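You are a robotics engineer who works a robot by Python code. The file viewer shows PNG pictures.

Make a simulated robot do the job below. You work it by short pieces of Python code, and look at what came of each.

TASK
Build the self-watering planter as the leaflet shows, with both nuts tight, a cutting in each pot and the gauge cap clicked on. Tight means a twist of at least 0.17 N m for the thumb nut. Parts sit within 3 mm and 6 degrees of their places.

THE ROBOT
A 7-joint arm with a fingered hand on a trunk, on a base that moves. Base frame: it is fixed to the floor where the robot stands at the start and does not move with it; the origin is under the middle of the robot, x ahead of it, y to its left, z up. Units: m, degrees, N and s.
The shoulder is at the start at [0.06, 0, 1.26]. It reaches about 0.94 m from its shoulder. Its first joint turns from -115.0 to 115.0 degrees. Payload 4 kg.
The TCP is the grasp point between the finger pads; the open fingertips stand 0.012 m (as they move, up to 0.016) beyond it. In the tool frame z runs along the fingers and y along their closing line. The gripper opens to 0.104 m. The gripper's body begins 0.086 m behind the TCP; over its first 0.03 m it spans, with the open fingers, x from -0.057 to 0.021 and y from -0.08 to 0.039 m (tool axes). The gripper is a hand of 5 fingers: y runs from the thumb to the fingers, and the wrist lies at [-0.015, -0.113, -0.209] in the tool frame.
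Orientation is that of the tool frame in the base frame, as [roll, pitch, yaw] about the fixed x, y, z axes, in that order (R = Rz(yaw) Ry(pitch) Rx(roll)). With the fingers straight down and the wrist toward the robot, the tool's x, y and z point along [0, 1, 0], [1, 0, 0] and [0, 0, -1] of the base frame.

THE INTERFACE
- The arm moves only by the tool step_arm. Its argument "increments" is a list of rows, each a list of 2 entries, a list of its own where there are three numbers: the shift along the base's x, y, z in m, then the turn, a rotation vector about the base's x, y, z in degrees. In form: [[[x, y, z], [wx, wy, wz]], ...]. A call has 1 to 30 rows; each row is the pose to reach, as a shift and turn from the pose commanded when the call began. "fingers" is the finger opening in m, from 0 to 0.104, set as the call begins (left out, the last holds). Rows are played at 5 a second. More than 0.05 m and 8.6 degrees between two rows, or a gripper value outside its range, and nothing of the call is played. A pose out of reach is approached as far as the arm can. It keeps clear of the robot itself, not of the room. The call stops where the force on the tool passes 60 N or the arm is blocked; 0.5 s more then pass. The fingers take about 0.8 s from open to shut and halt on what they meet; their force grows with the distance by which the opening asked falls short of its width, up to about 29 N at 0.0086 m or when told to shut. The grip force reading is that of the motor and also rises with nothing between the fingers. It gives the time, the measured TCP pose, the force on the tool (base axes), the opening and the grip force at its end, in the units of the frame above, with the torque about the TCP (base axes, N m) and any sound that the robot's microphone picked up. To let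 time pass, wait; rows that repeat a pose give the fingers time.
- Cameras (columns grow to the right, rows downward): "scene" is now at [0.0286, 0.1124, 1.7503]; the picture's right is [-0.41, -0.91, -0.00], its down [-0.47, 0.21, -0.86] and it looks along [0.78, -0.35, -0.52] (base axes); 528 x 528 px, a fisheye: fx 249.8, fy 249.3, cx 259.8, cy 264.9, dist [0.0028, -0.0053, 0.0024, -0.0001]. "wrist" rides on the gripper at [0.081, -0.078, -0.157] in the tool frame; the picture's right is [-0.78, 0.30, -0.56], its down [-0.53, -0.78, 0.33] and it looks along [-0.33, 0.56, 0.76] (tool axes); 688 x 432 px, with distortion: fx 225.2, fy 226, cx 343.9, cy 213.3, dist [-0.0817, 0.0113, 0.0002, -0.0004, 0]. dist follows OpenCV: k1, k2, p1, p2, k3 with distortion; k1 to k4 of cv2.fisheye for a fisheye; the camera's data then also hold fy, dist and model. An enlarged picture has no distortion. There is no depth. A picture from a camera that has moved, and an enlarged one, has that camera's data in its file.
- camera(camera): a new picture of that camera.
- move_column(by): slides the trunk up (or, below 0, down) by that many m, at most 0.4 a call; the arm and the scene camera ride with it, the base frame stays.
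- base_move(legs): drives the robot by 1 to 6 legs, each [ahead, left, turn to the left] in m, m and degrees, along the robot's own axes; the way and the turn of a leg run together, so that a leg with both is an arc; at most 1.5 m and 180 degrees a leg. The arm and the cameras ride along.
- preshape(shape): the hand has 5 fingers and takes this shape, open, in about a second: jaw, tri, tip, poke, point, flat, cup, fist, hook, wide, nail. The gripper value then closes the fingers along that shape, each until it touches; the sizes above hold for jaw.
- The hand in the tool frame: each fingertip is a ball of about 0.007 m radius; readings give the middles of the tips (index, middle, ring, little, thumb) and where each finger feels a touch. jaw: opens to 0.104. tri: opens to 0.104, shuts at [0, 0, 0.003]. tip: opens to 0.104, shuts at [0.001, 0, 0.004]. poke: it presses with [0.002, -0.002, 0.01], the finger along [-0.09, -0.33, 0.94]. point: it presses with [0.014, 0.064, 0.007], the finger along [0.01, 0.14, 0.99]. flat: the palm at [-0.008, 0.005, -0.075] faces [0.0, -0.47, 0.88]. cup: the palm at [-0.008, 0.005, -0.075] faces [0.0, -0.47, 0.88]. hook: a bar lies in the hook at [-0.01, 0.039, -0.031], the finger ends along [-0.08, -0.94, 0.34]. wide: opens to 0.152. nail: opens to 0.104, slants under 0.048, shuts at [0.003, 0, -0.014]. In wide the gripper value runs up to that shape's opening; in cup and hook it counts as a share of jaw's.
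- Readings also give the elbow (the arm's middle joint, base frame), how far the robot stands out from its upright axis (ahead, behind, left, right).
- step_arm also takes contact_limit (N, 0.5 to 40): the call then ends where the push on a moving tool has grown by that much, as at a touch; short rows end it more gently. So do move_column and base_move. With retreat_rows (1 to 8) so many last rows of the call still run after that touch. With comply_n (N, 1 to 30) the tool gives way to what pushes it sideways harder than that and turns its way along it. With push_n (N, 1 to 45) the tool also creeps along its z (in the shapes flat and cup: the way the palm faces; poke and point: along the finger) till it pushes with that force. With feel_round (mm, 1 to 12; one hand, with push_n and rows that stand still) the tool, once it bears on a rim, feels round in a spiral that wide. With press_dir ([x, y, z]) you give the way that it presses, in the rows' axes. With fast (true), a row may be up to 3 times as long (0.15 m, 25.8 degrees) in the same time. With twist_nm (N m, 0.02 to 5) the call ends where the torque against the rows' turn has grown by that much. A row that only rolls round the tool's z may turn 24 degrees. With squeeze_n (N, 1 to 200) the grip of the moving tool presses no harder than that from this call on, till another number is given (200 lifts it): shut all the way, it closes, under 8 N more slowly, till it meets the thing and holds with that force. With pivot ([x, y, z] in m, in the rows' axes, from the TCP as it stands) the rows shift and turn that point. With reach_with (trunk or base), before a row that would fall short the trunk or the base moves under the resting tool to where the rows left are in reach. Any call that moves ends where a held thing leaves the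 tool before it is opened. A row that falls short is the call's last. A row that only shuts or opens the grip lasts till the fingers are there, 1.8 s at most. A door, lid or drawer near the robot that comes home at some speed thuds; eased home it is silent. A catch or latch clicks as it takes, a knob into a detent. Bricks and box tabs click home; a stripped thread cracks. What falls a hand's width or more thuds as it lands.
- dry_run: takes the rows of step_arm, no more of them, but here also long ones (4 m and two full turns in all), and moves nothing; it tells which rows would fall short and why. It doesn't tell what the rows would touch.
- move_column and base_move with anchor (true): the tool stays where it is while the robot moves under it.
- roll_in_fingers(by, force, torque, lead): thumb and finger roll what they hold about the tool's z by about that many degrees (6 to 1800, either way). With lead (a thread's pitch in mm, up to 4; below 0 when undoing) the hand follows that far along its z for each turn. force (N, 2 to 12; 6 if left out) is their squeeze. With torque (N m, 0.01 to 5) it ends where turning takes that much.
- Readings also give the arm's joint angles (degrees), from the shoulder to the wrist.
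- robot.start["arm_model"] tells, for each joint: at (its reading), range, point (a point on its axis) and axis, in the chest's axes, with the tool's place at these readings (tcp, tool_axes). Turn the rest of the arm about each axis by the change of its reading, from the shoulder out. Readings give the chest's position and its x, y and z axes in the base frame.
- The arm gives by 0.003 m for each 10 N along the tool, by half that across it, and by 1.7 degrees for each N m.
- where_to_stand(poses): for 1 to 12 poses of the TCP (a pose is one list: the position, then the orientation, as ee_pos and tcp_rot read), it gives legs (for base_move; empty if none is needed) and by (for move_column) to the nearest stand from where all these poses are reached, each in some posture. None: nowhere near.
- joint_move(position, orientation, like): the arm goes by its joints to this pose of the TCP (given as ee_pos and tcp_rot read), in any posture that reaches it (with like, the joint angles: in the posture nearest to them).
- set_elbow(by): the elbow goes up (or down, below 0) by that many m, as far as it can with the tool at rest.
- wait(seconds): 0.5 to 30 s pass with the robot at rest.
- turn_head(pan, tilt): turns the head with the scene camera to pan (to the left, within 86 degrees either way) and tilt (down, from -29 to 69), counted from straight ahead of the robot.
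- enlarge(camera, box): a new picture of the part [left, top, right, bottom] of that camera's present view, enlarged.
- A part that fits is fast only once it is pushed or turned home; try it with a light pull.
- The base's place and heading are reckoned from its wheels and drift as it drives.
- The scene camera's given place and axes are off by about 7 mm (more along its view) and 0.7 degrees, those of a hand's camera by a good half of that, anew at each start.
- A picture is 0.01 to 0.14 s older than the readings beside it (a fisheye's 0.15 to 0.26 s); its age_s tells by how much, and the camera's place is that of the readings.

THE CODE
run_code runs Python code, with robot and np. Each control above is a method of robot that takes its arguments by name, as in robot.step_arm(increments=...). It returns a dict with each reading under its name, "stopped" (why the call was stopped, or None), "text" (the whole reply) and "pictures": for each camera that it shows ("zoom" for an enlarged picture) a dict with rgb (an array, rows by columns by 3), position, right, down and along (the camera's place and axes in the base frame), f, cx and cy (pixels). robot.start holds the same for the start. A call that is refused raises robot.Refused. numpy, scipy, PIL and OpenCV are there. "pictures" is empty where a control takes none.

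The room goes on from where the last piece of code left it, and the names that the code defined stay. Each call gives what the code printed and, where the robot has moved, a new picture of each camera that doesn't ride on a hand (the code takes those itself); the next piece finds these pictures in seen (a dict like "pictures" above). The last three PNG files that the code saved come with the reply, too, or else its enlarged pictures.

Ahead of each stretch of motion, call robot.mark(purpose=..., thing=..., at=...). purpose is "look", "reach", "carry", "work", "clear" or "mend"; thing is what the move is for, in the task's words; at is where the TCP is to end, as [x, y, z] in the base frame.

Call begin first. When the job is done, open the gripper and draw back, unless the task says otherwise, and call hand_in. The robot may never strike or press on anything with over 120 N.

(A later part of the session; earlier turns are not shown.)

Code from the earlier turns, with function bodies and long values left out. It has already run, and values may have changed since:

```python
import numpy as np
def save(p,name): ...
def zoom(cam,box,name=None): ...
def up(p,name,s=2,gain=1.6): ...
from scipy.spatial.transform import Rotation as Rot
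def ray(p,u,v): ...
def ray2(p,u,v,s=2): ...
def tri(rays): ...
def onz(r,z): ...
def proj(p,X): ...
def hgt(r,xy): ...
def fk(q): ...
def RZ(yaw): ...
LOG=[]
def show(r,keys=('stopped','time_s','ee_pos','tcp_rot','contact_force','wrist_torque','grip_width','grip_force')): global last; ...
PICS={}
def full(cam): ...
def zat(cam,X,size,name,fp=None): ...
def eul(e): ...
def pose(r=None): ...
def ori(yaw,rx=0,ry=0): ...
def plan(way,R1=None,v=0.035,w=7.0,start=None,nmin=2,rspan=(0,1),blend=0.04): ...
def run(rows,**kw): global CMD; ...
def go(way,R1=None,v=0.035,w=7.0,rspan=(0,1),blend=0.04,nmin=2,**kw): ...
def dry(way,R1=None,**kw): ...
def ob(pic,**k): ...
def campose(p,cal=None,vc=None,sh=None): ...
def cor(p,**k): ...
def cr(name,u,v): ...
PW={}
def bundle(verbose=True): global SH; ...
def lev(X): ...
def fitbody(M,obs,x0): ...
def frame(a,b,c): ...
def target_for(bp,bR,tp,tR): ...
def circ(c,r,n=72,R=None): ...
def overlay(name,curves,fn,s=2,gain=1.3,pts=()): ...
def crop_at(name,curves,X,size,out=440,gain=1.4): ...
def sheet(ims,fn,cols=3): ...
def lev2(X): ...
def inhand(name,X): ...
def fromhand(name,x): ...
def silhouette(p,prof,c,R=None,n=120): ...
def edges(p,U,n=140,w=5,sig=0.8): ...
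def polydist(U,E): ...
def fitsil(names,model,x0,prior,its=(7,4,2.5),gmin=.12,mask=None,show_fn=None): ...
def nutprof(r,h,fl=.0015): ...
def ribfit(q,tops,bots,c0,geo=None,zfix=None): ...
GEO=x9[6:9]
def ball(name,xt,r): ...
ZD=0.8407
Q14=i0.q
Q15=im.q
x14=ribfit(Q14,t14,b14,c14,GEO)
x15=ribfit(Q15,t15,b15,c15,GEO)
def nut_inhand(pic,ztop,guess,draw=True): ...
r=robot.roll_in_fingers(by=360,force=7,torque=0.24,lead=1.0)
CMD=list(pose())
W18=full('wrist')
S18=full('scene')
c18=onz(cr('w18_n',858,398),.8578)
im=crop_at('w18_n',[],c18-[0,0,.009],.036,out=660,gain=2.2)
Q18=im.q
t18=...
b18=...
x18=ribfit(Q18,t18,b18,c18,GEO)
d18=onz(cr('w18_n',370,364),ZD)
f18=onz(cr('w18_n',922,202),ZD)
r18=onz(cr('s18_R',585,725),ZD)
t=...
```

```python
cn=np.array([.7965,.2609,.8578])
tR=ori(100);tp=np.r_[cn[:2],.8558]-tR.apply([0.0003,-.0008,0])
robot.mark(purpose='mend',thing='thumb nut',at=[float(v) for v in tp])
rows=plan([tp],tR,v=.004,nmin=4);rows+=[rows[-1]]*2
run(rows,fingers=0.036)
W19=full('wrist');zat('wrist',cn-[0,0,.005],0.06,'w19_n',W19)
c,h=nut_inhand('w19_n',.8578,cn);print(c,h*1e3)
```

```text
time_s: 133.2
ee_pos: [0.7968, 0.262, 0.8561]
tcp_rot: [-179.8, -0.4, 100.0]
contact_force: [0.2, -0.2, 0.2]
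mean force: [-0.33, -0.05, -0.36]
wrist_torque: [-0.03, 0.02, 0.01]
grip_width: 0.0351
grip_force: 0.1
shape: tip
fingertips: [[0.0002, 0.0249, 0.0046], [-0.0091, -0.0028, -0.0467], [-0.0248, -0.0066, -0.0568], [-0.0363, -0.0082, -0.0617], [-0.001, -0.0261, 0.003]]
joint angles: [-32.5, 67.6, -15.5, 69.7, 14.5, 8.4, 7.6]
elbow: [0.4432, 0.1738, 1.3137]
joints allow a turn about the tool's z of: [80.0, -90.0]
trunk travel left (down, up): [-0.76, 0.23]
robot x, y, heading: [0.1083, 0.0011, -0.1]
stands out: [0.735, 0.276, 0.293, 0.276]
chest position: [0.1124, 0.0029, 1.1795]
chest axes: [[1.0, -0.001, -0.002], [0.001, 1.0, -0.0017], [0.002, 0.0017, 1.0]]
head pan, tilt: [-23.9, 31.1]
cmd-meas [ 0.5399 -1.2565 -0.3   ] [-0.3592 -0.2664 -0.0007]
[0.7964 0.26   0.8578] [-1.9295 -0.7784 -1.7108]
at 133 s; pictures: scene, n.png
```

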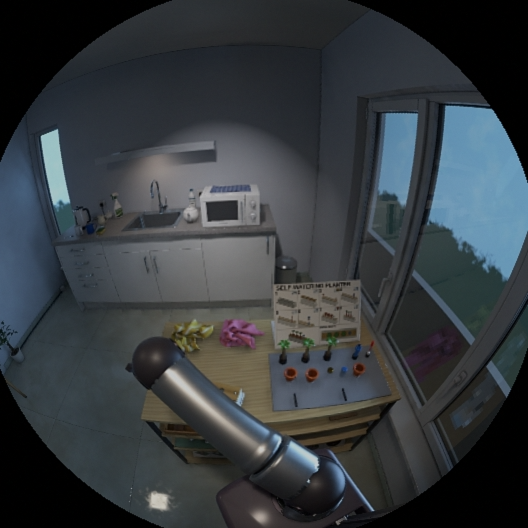

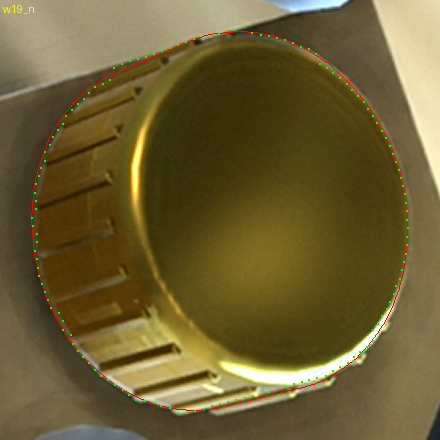

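```python
robot.mark(purpose='work',thing='thumb nut',at=[.7968,.2605,.856])
d=[[0,-.0007,0],[0,0,0]]
run([d,d,d,d,d,d],fingers=0.0,squeeze_n=25)
W20=full('wrist');zat('wrist',cn-[0,0,.005],0.06,'w20_n',W20)
c,h=nut_inhand('w20_n',.8578,c,draw=False);print(c,h*1e3);up(PICS['w20_n'],'a.png',2,1.7)
```

```text
time_s: 135.5
ee_pos: [0.7958, 0.2609, 0.8538]
tcp_rot: [-179.8, -0.4, 100.0]
contact_force: [-1.3, 2.3, -1.1]
mean force: [-1.04, 2.83, -0.12]
wrist_torque: [0.01, -0.05, 0.03]
grip_width: 0.0177
grip_force: 25.3
shape: tip
fingertips: [[0.0004, 0.015, 0.0034], [-0.0081, -0.0023, -0.0571], [-0.0245, -0.0047, -0.0648], [-0.0363, -0.0061, -0.07], [0.0002, -0.016, 0.0029]]
touch: [[0.0, 0.0124, 0.0033], -, -, -, [-0.0003, -0.0118, 0.0013]]
joint angles: [-32.4, 67.6, -15.3, 69.9, 14.5, 8.2, 7.4]
elbow: [0.4437, 0.1725, 1.3129]
joints allow a turn about the tool's z of: [80.0, -90.0]
trunk travel left (down, up): [-0.76, 0.23]
robot x, y, heading: [0.1083, 0.0011, -0.1]
stands out: [0.731, 0.276, 0.293, 0.276]
chest position: [0.1125, 0.0033, 1.1795]
chest axes: [[1.0, -0.001, -0.0021], [0.001, 1.0, -0.002], [0.0021, 0.002, 1.0]]
head pan, tilt: [-23.9, 31.1]
cmd-meas [ 1.5399 -0.8565  2.    ] [-0.3592 -0.2664 -0.0007]
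[0.7973 0.2594 0.8578] [-1.7003  1.2148 -4.0162]
at 136 s; pictures: scene, a.png
```

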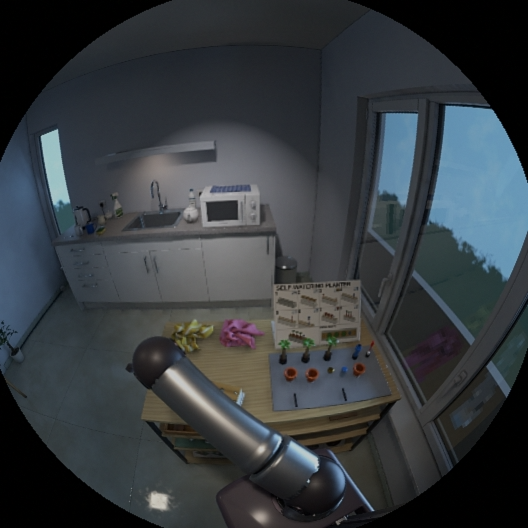

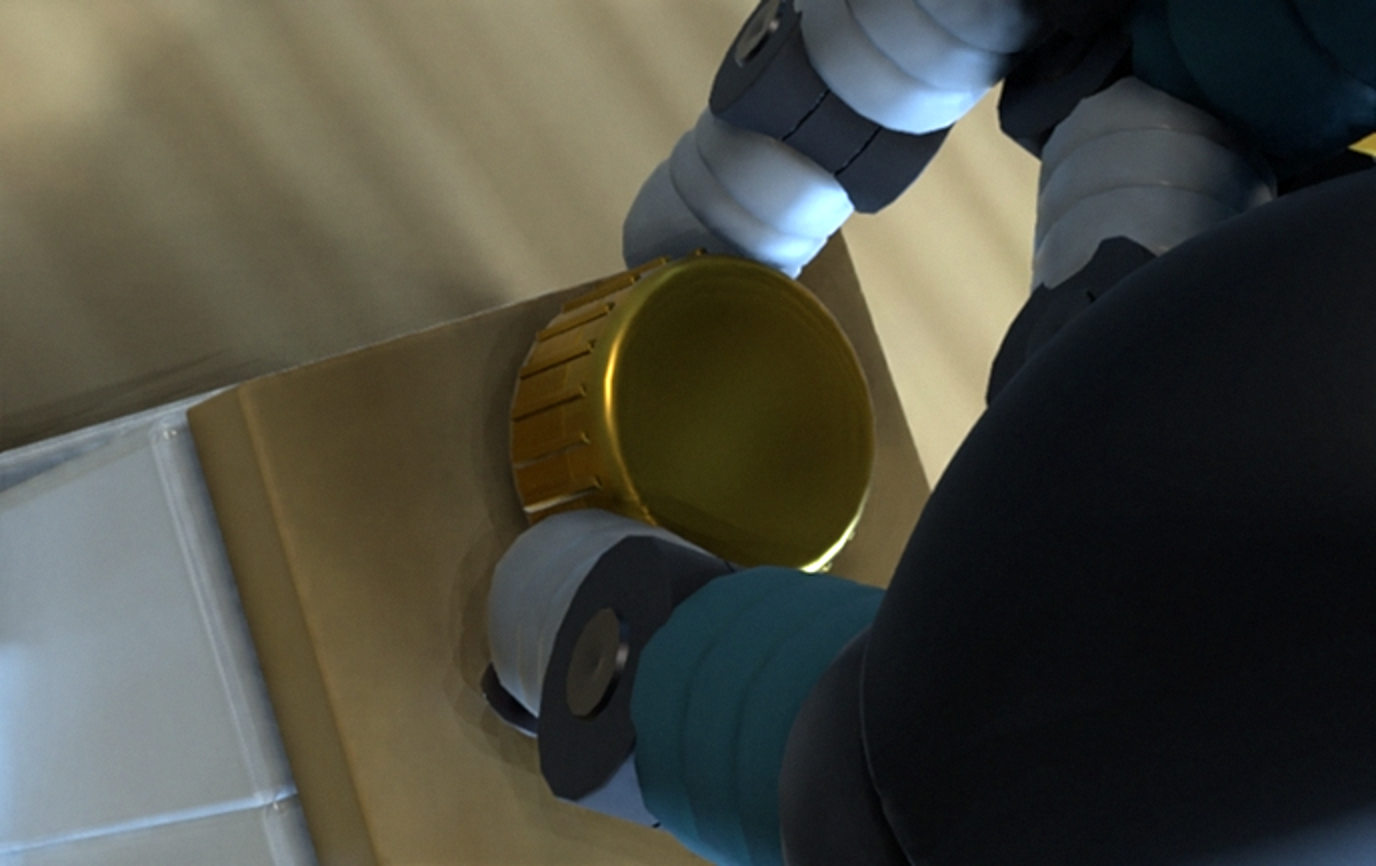

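```python
rows=[[[0,0,0],[0,0,-2.5*k]] for k in range(1,13)]
run(rows,twist_nm=0.24)
W21=full('wrist');zat('wrist',cn-[0,0,.005],0.07,'w21_n',W21);up(PICS['w21_n'],'a.png',2,1.7)
S21=full('scene');up(zat('scene',PW['studR']+[0.0,0.0,0],0.15,'s21_R',S21),'c.png',2,1.3)
```

```text
time_s: 138.1
ee_pos: [0.7984, 0.2647, 0.8573]
tcp_rot: [-179.9, -0.1, 84.4]
contact_force: [0.7, 3.5, 1.6]
wrist_torque: [0.0, 0.01, -0.01]
grip_width: 0.0003
grip_force: 0.0
shape: tip
fingertips: [[0.0009, 0.0091, 0.0039], [-0.0087, -0.0045, -0.0479], [-0.0253, -0.0073, -0.0558], [-0.0361, -0.0092, -0.0617], [0.0045, -0.0048, 0.003]]
touch: [-, -, -, -, [-0.0019, -0.0039, 0.0014]]
joint angles: [-44.9, 72.9, -34.0, 66.6, 21.7, 16.8, 28.1]
elbow: [0.4061, 0.2369, 1.2827]
joints allow a turn about the tool's z of: [60.0, -110.0]
trunk travel left (down, up): [-0.76, 0.23]
robot x, y, heading: [0.1083, 0.0011, -0.1]
stands out: [0.731, 0.276, 0.314, 0.276]
chest position: [0.1123, 0.0034, 1.1796]
chest axes: [[1.0, -0.0011, -0.0019], [0.0011, 1.0, -0.0021], [0.0019, 0.0021, 1.0]]
head pan, tilt: [-23.9, 31.1]
stopped in row 7: the held thing left the tool; the commanded pose is now the measured one
cmd-meas [0. 0. 0.] [0. 0. 0.]
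at 138 s; pictures: scene, a.png, c.png
```

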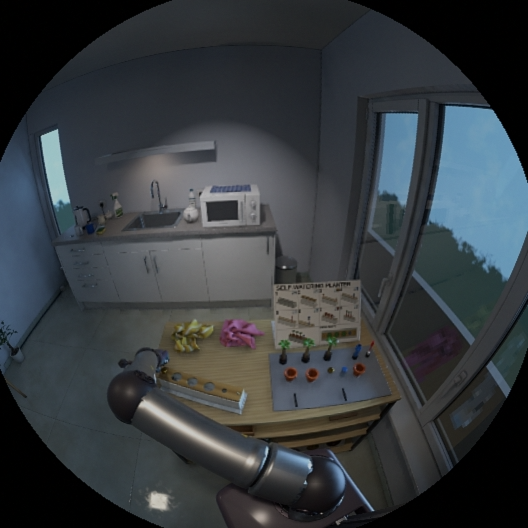

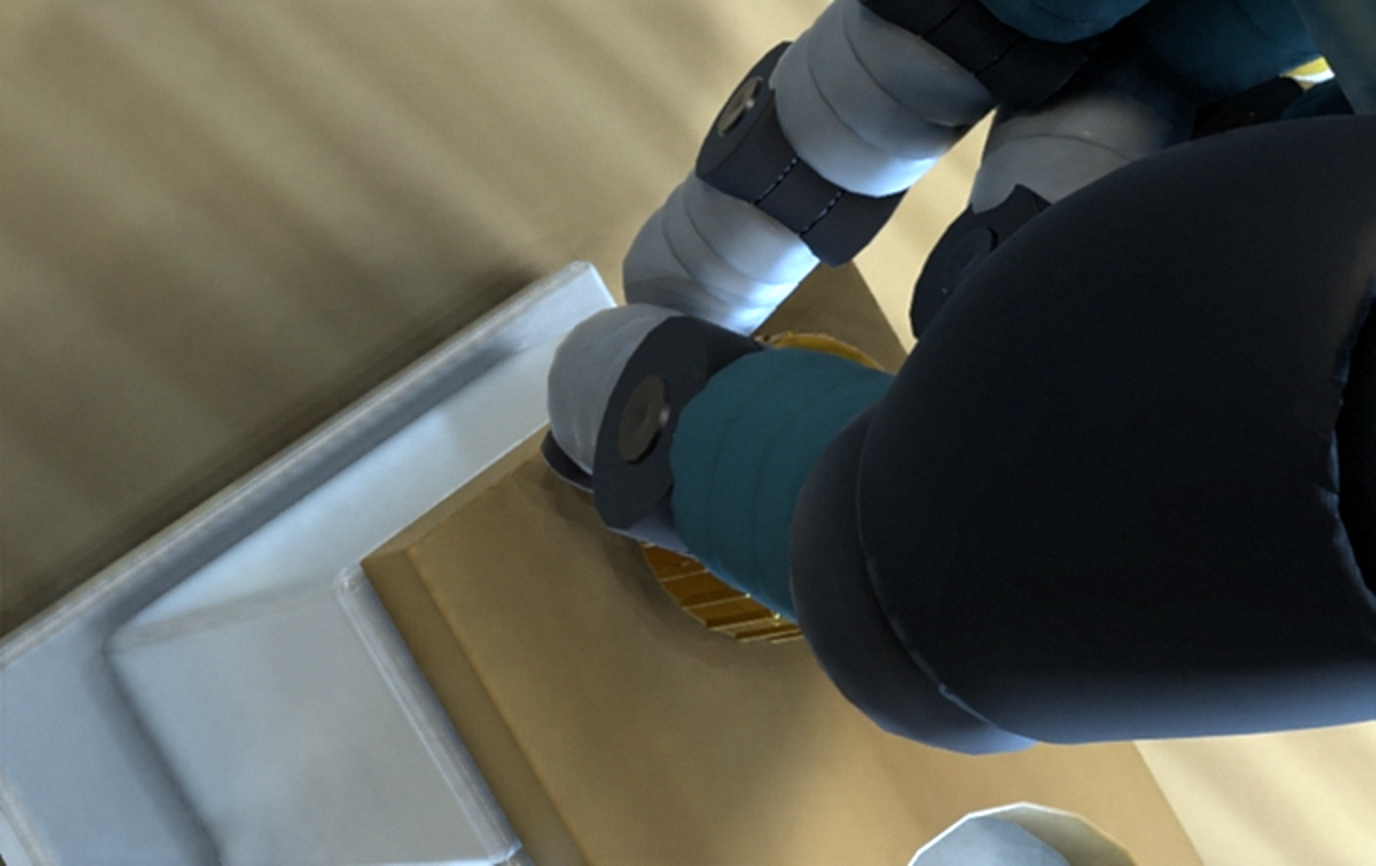

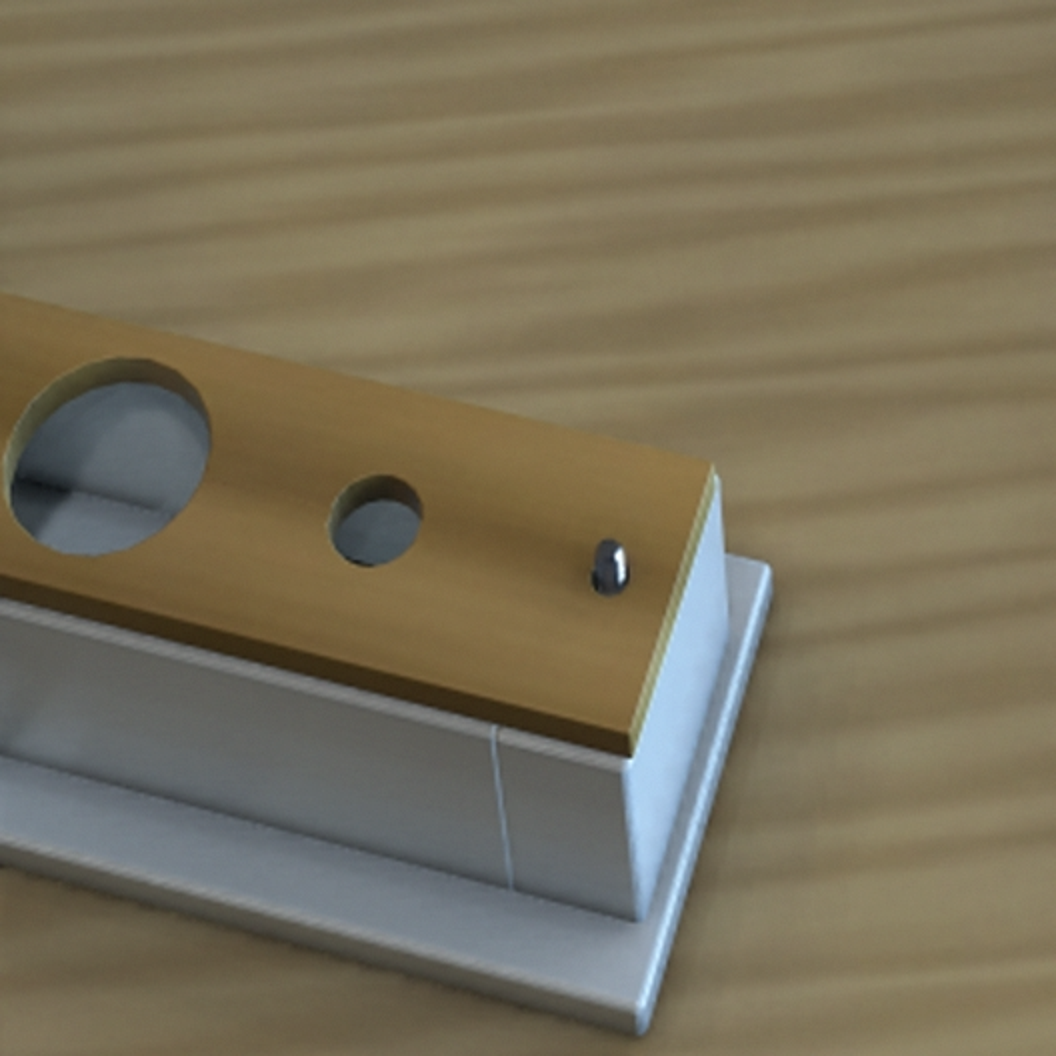

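```python
robot.mark(purpose='mend',thing='thumb nut',at=[.797,.255,.895])
p=CMD[0]
go([p+[0,.003,.008],p+[0,.002,.022],[.797,.252,.895]],ori(100),v=.012,blend=.01)
show(robot.preshape(shape='tri'))
W22=full('wrist');up(W22,'a.png',2,1.4)
up(zat('wrist',[.797,.25,.855],0.09,'w22_n',W22),'b.png',2,1.6)
```

```text
time_s: 139.8
ee_pos: [0.797, 0.2508, 0.8951]
tcp_rot: [179.9, -0.2, 99.7]
contact_force: [-0.4, -0.7, -0.2]
wrist_torque: [0.01, 0.02, 0.01]
grip_width: 0.0003
grip_force: 25.1
shape: tip
fingertips: [[0.0008, 0.0061, 0.0044], [-0.0078, -0.0024, -0.0595], [-0.0255, -0.0054, -0.0652], [-0.0369, -0.0061, -0.0703], [0.0044, 0.0011, 0.0022]]
joint angles: [-31.9, 62.3, -15.6, 73.0, 14.4, 10.0, 5.8]
elbow: [0.4361, 0.1636, 1.3414]
joints allow a turn about the tool's z of: [90.0, -100.0]
trunk travel left (down, up): [-0.76, 0.23]
robot x, y, heading: [0.1083, 0.0011, -0.1]
stands out: [0.732, 0.276, 0.281, 0.276]
chest position: [0.1124, 0.0028, 1.1795]
chest axes: [[1.0, -0.001, -0.002], [0.001, 1.0, -0.0016], [0.002, 0.0016, 1.0]]
head pan, tilt: [-23.9, 31.1]
cmd-meas [ 0.   1.2 -0.1] [-0.2142  0.0643  0.3002]
time_s: 140.7
ee_pos: [0.797, 0.2507, 0.895]
tcp_rot: [179.9, -0.2, 99.7]
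contact_force: [-0.7, -0.1, 0.1]
wrist_torque: [0.02, -0.04, 0.01]
grip_width: 0.0938
grip_force: 0.1
shape: tri
fingertips: [[0.0078, 0.0528, 0.005], [-0.0087, 0.0517, 0.0036], [-0.0245, -0.0062, -0.0586], [-0.0359, -0.0081, -0.0646], [-0.0005, -0.0576, 0.0015]]
joint angles: [-31.8, 62.3, -15.5, 73.0, 14.5, 10.0, 5.8]
elbow: [0.4361, 0.1636, 1.3414]
trunk travel left (down, up): [-0.76, 0.23]
robot x, y, heading: [0.1083, 0.0011, -0.1]
stands out: [0.763, 0.276, 0.281, 0.276]
chest position: [0.1124, 0.0028, 1.1795]
chest axes: [[1.0, -0.0011, -0.002], [0.0011, 1.0, -0.0016], [0.002, 0.0016, 1.0]]
head pan, tilt: [-23.9, 31.1]
at 141 s; pictures: scene, a.png, b.png
```

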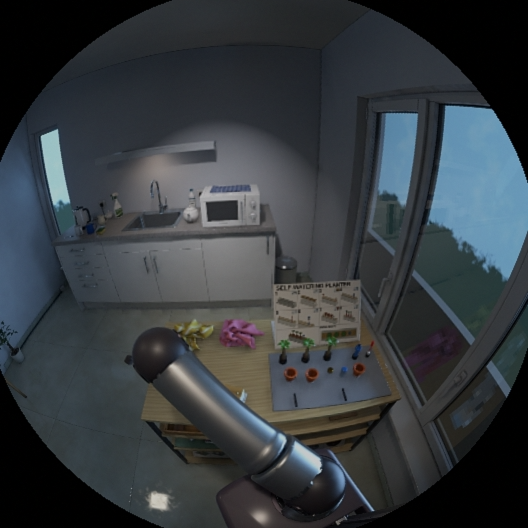

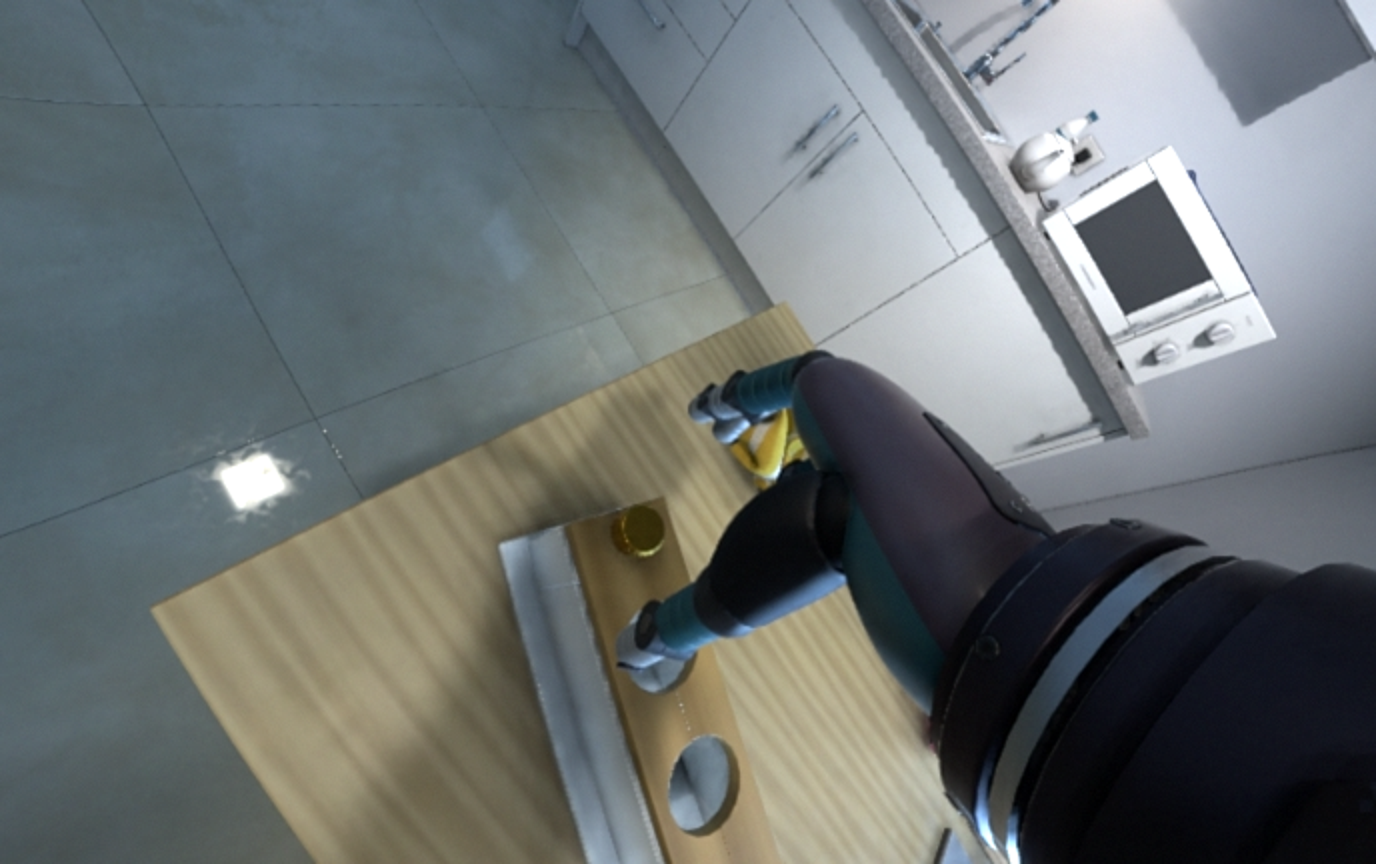

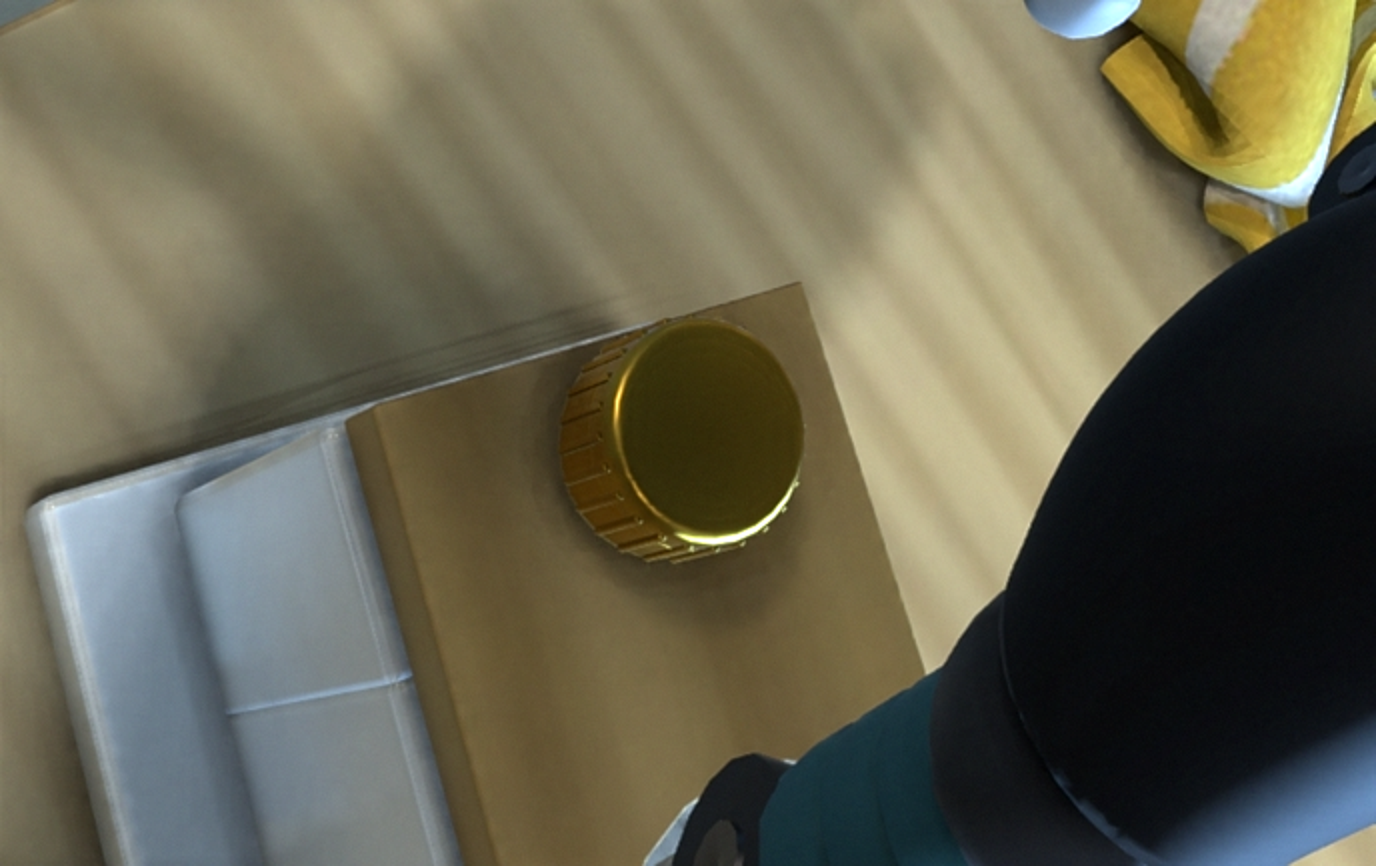

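```python
cn=onz(cr('w22_n',709,429),.8578);dn=onz(cr('w22_n',374,405),ZD);df=onz(cr('w22_n',801,282),ZD);print(cn,dn,df,np.linalg.norm(dn-df))
tR=ori(110);tp=np.r_[cn[:2],.8562]-tR.apply([-0.0003,-.0005,0])
robot.mark(purpose='reach',thing='thumb nut',at=[float(v) for v in tp])
rows=plan([tp+[0,0,.02],tp],tR,v=.010,rspan=(0,.6));rows+=[rows[-1]]
run(rows,fingers=0.040)
W23=full('wrist');zat('wrist',cn-[0,0,.005],0.07,'w23_n',W23)
c,h=nut_inhand('w23_n',.8578,cn);print(c,h*1e3);up(PICS['w23_n'],'a.png',2,1.7)
```

```text
[0.7947 0.25   0.8578] [0.78   0.2786 0.8407] [0.8259 0.2436 0.8407] 0.05767628903995125
time_s: 142.6
ee_pos: [0.7934, 0.2487, 0.8566]
tcp_rot: [180.0, -0.3, 109.8]
contact_force: [0.5, 0.2, -0.5]
wrist_torque: [-0.01, 0.0, 0.04]
grip_width: 0.0383
grip_force: 0.1
shape: tri
fingertips: [[0.0083, 0.0269, 0.0038], [-0.0085, 0.0259, 0.0043], [-0.0252, -0.0067, -0.0547], [-0.0366, -0.0084, -0.0612], [0.0001, -0.0276, 0.0035]]
joint angles: [-21.5, 65.7, -1.6, 71.7, 8.5, 5.4, -6.7]
elbow: [0.4659, 0.1177, 1.3248]
joints allow a turn about the tool's z of: [100.0, -80.0]
trunk travel left (down, up): [-0.76, 0.23]
robot x, y, heading: [0.1083, 0.0011, -0.1]
stands out: [0.749, 0.276, 0.285, 0.276]
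chest position: [0.1125, 0.0026, 1.1795]
chest axes: [[1.0, -0.0011, -0.0021], [0.0011, 1.0, -0.0014], [0.0021, 0.0014, 1.0]]
head pan, tilt: [-23.9, 31.1]
cmd-meas [ 1.7115  1.7501 -0.4   ] [-0.2821 -0.1021  0.2   ]
[0.7949 0.2512 0.8578] [ 1.8416  2.2783 -1.1904]
at 143 s; pictures: scene, n.png, a.png
```

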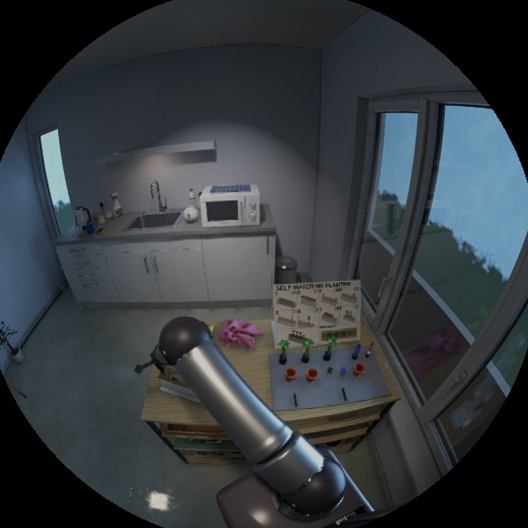

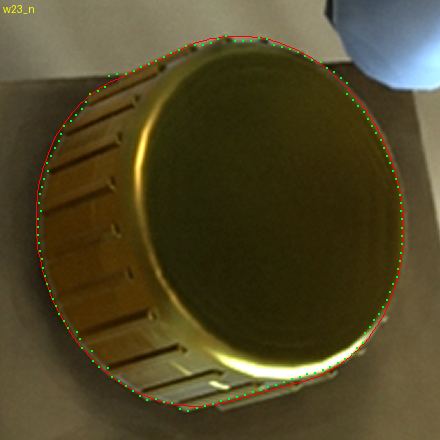

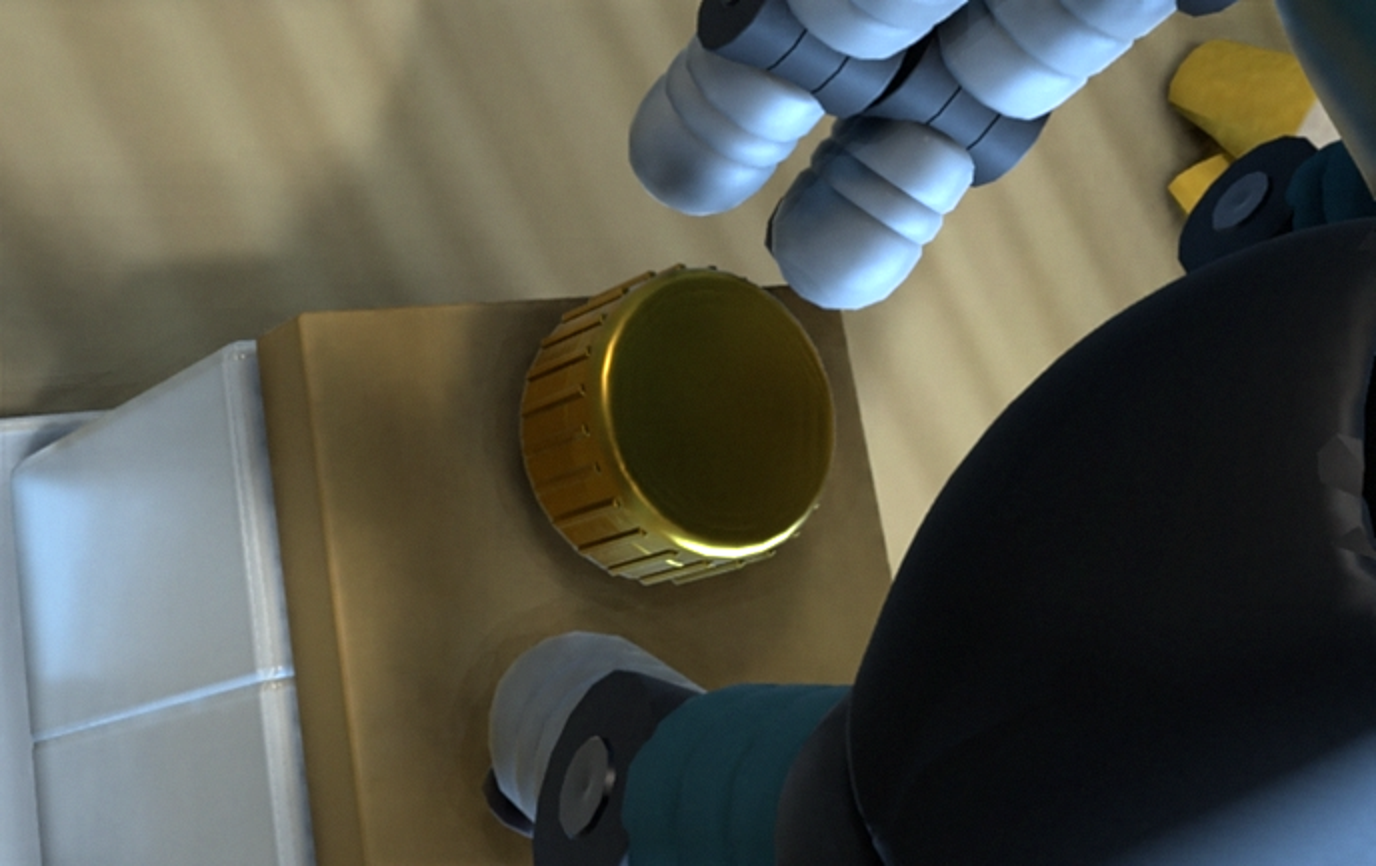

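```python
robot.mark(purpose='work',thing='thumb nut',at=[.795,.2505,.856])
d=[[-.0003,.0002,-.0005],[0,0,0]]
run([d]*6,fingers=0.0,squeeze_n=24)
W24=full('wrist');zat('wrist',cn-[0,0,.005],0.07,'w24_n',W24)
c,h=nut_inhand('w24_n',.8578,c,draw=False);print(c,h*1e3);up(PICS['w24_n'],'a.png',2,1.7)
```

```text
time_s: 144.6
ee_pos: [0.7935, 0.249, 0.8561]
tcp_rot: [179.9, -0.3, 109.8]
contact_force: [0.5, 0.7, -0.3]
mean force: [0.91, 1.04, 0.1]
wrist_torque: [0.02, -0.07, 0.02]
grip_width: 0.0143
grip_force: 16.7
shape: tri
fingertips: [[0.0087, 0.0139, 0.004], [-0.0088, 0.0143, 0.0036], [-0.0254, -0.0071, -0.063], [-0.0353, -0.0064, -0.0682], [-0.0003, -0.0174, 0.0034]]
touch: [[0.0069, 0.0104, 0.004], [-0.0077, 0.0098, 0.0041], -, -, [-0.0007, -0.0121, 0.0012]]
joint angles: [-21.4, 65.8, -1.5, 71.8, 8.5, 5.2, -6.8]
elbow: [0.4685, 0.1172, 1.3253]
joints allow a turn about the tool's z of: [100.0, -80.0]
trunk travel left (down, up): [-0.76, 0.23]
robot x, y, heading: [0.1083, 0.0011, -0.1]
stands out: [0.741, 0.276, 0.285, 0.276]
chest position: [0.1127, 0.0028, 1.1795]
chest axes: [[1.0, -0.001, -0.0022], [0.001, 1.0, -0.0016], [0.0022, 0.0016, 1.0]]
head pan, tilt: [-23.9, 31.1]
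cmd-meas [ 1.3115  1.6501 -0.4   ] [-0.3161 -0.0081  0.2003]
[0.7949 0.2508 0.8578] [ 1.2484  1.9296 -1.6901]
at 145 s; pictures: scene, a.png
```

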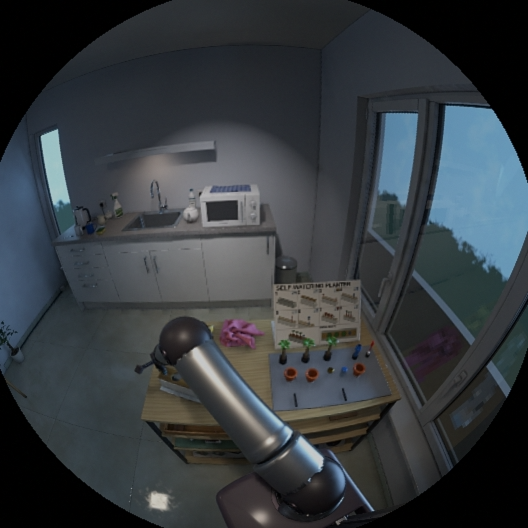

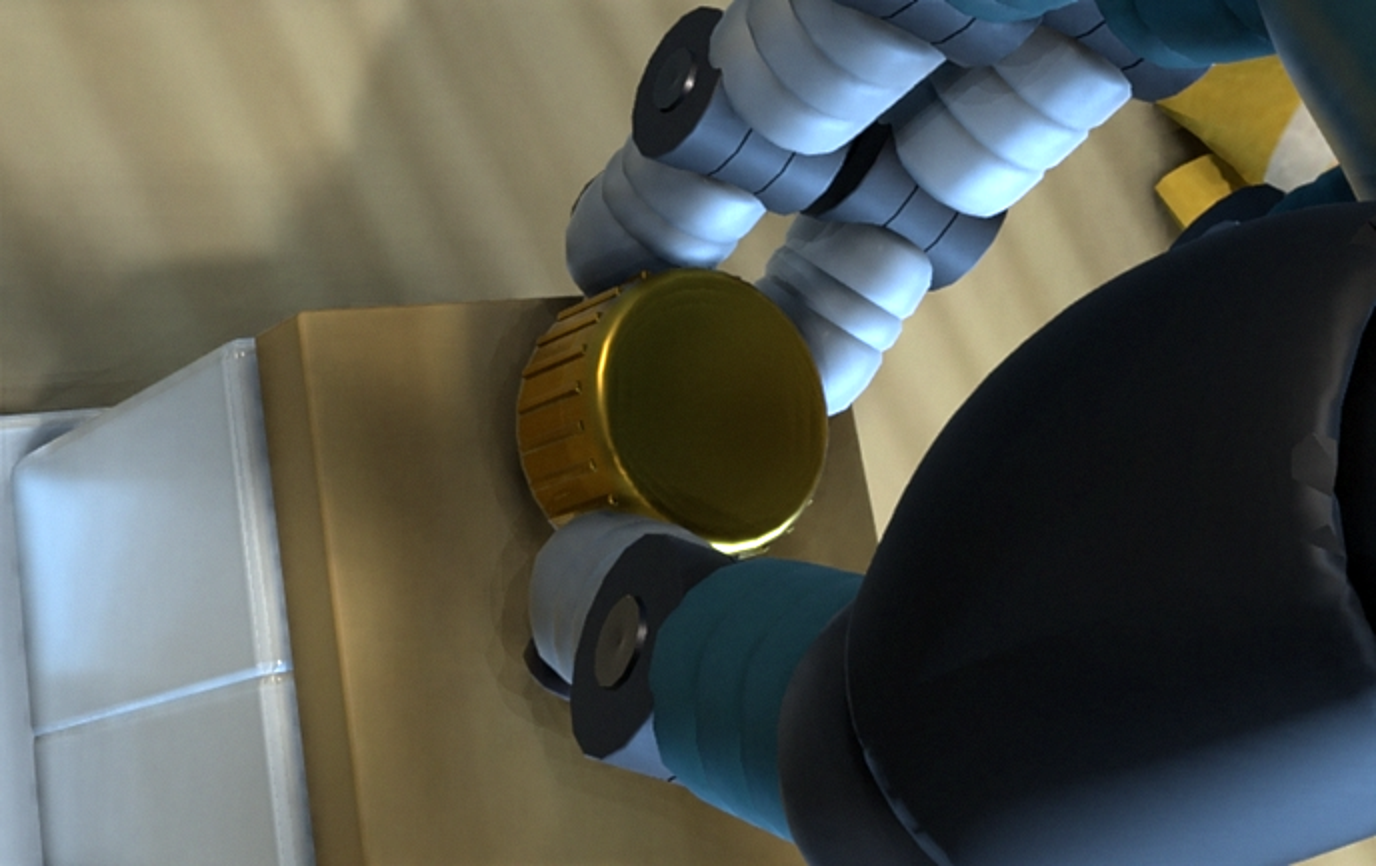

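```python
rows=[[[0,0,0],[0,0,-2.5*k]] for k in range(1,11)]
run(rows,twist_nm=0.24)
W25=full('wrist');zat('wrist',cn-[0,0,.005],0.07,'w25_n',W25);up(PICS['w25_n'],'a.png',2,1.7)
S25=full('scene');up(zat('scene',PW['studR']+[0.0,0.0,0],0.15,'s25_R',S25),'c.png',2,1.3)
```

```text
time_s: 147.8
ee_pos: [0.7948, 0.2461, 0.8549]
tcp_rot: [-180.0, -0.2, 85.2]
contact_force: [0.9, -4.0, -0.2]
wrist_torque: [0.01, -0.07, 0.22]
grip_width: 0.0123
grip_force: 23.9
shape: tri
fingertips: [[0.0077, 0.0144, 0.0046], [-0.0084, 0.0132, 0.0028], [-0.0256, -0.0041, -0.0659], [-0.0367, -0.0048, -0.0711], [-0.002, -0.0162, 0.0023]]
touch: [[0.0068, 0.0107, 0.0041], [-0.0064, 0.009, 0.0028], -, -, [0.0, -0.0123, 0.0014]]
joint angles: [-43.6, 71.5, -32.3, 70.0, 23.5, 13.6, 23.6]
elbow: [0.408, 0.2305, 1.2899]
joints allow a turn about the tool's z of: [70.0, -110.0]
trunk travel left (down, up): [-0.76, 0.23]
robot x, y, heading: [0.1083, 0.0011, -0.1]
stands out: [0.736, 0.276, 0.305, 0.276]
chest position: [0.1127, 0.0028, 1.1795]
chest axes: [[1.0, -0.0012, -0.0022], [0.0012, 1.0, -0.0016], [0.0022, 0.0016, 1.0]]
head pan, tilt: [-23.9, 31.1]
cmd-meas [0.0115 4.5501 0.8   ] [-0.1993  0.0171 -0.2   ]
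at 148 s; pictures: scene, a.png, c.png
```

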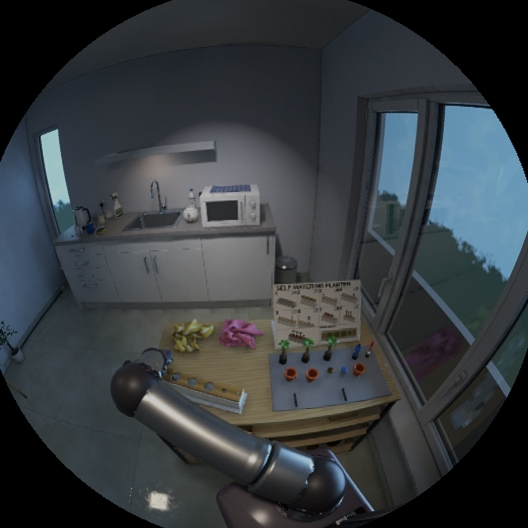

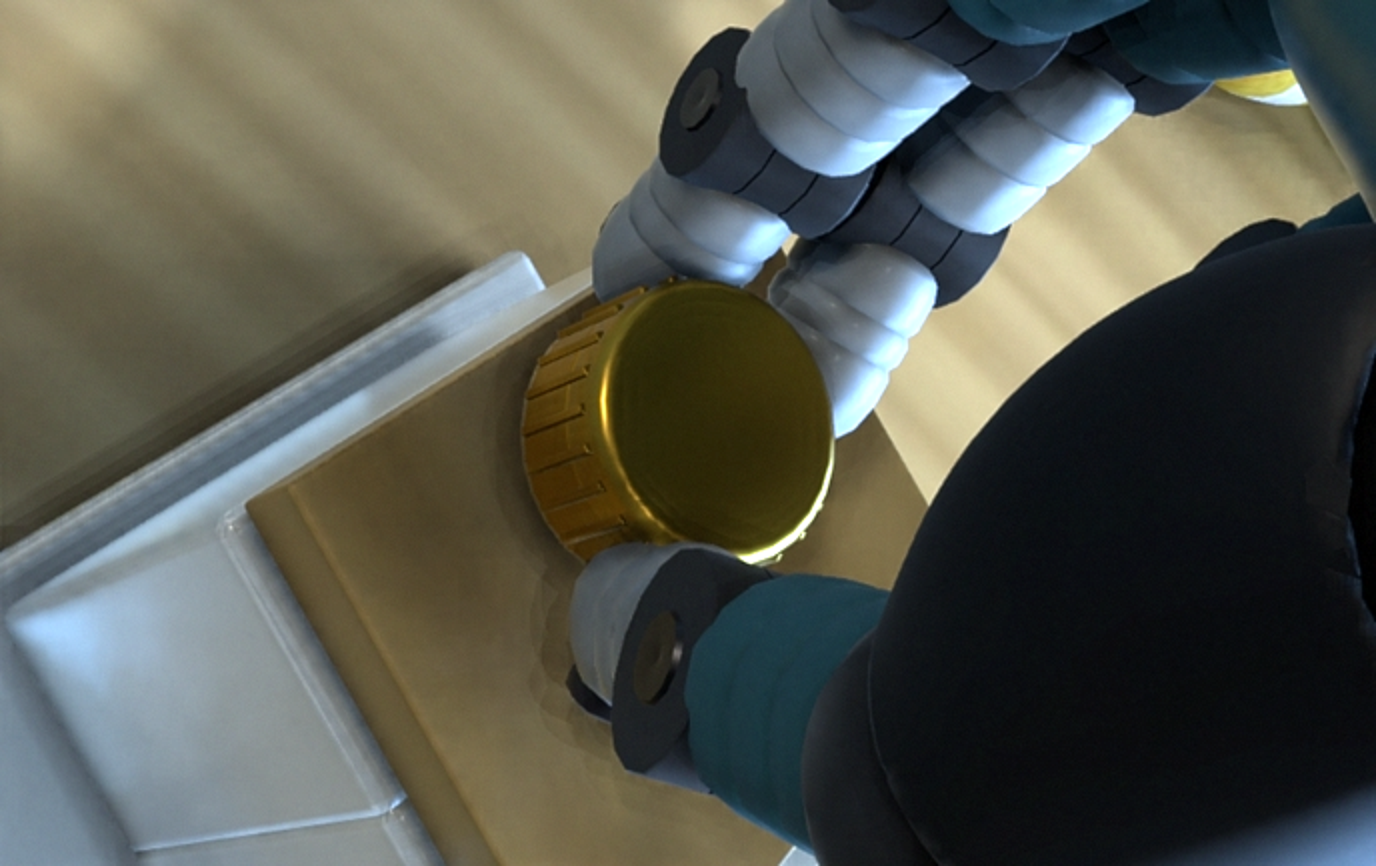

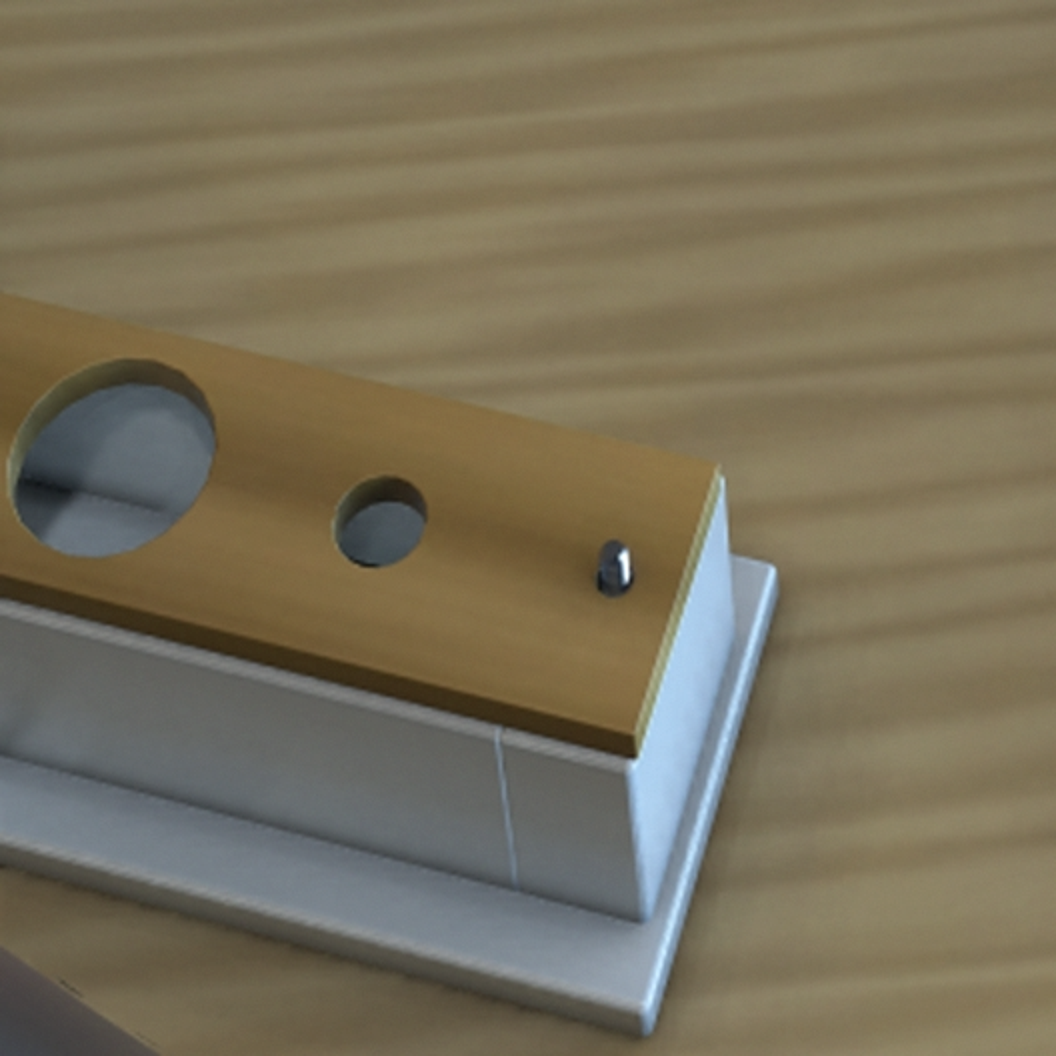

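```python
r=robot.camera(camera='wrist');print(r.keys(),r['text'])
tz=[]
for i in range(3):
    r=robot.wait(seconds=0.5);tz.append(r['wrist_torque'][2]);print(r['wrist_torque'],r.get('mean force'),r['grip_force'],r['ee_pos'])
last=r
print([l['wrist_torque'][2] for l in LOG])
```

```text
dict_keys(['stopped', 'text', 'taken', 'pictures']) taken
[0.0, 0.0, 0.2] [1.18, -2.86, 0.61] 23.7 [0.7948, 0.246, 0.8549]
[0.03, -0.01, 0.16] [1.28, -3.84, -0.16] 24.4 [0.7942, 0.2465, 0.8546]
[-0.02, -0.02, 0.21] [0.5, -5.15, 0.18] 24.2 [0.7941, 0.2465, 0.8546]
[0.01, 0.03, 0.0, -0.01, -0.01, -0.01, -0.03, -0.02, 0.0, -0.03, 0.0, -0.01, -0.02, 0.01, 0.02, 0.0, 0.02, -0.01, 0.01, 0.01, 0.02, -0.01, 0.02, 0.01, 0.03, -0.01, 0.01, 0.01, 0.04, 0.02, 0.22]
at 149 s; pictures: scene
```

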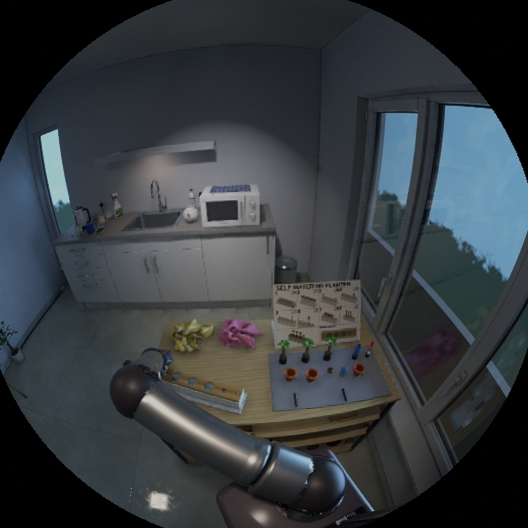

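```python
rows=[[[0,-.0025*min(1,k/3),0],[0,0,-2.0*k]] for k in range(1,10)]
run(rows,twist_nm=0.09)
W26=full('wrist');zat('wrist',cn-[0,0,.005],0.07,'w26_n',W26);up(PICS['w26_n'],'a.png',2,1.7)
S26=full('scene');up(zat('scene',PW['studR']+[0.0,0.0,0],0.15,'s26_R',S26),'c.png',2,1.3)
```

```text
time_s: 150.8
ee_pos: [0.7933, 0.2463, 0.8544]
tcp_rot: [-179.8, -0.1, 80.3]
contact_force: [-3.2, -2.5, 0.7]
wrist_torque: [0.0, -0.07, 0.23]
grip_width: 0.0109
grip_force: 24.4
shape: tri
fingertips: [[0.0103, 0.0154, 0.0053], [-0.0101, 0.0089, 0.0017], [-0.0256, -0.0041, -0.0659], [-0.0367, -0.0048, -0.0711], [0.0012, -0.0159, 0.0035]]
touch: [[0.0084, 0.0117, 0.0045], [-0.0057, 0.0067, 0.0031], -, -, [0.0018, -0.0119, 0.0016]]
joint angles: [-46.4, 73.5, -37.1, 69.0, 25.2, 17.0, 29.7]
elbow: [0.3993, 0.2431, 1.2792]
joints allow a turn about the tool's z of: [70.0, -110.0]
trunk travel left (down, up): [-0.76, 0.23]
robot x, y, heading: [0.1083, 0.0012, -0.0]
stands out: [0.734, 0.276, 0.321, 0.276]
chest position: [0.112, 0.0027, 1.1796]
chest axes: [[1.0, -0.0009, -0.0016], [0.0009, 1.0, -0.0015], [0.0016, 0.0015, 1.0]]
head pan, tilt: [-23.9, 31.1]
stopped in row 4: the torque grew by the amount asked; the commanded pose is now the measured one
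cmd-meas [0. 0. 0.] [0. 0. 0.]
at 151 s; pictures: scene, a.png, c.png
```

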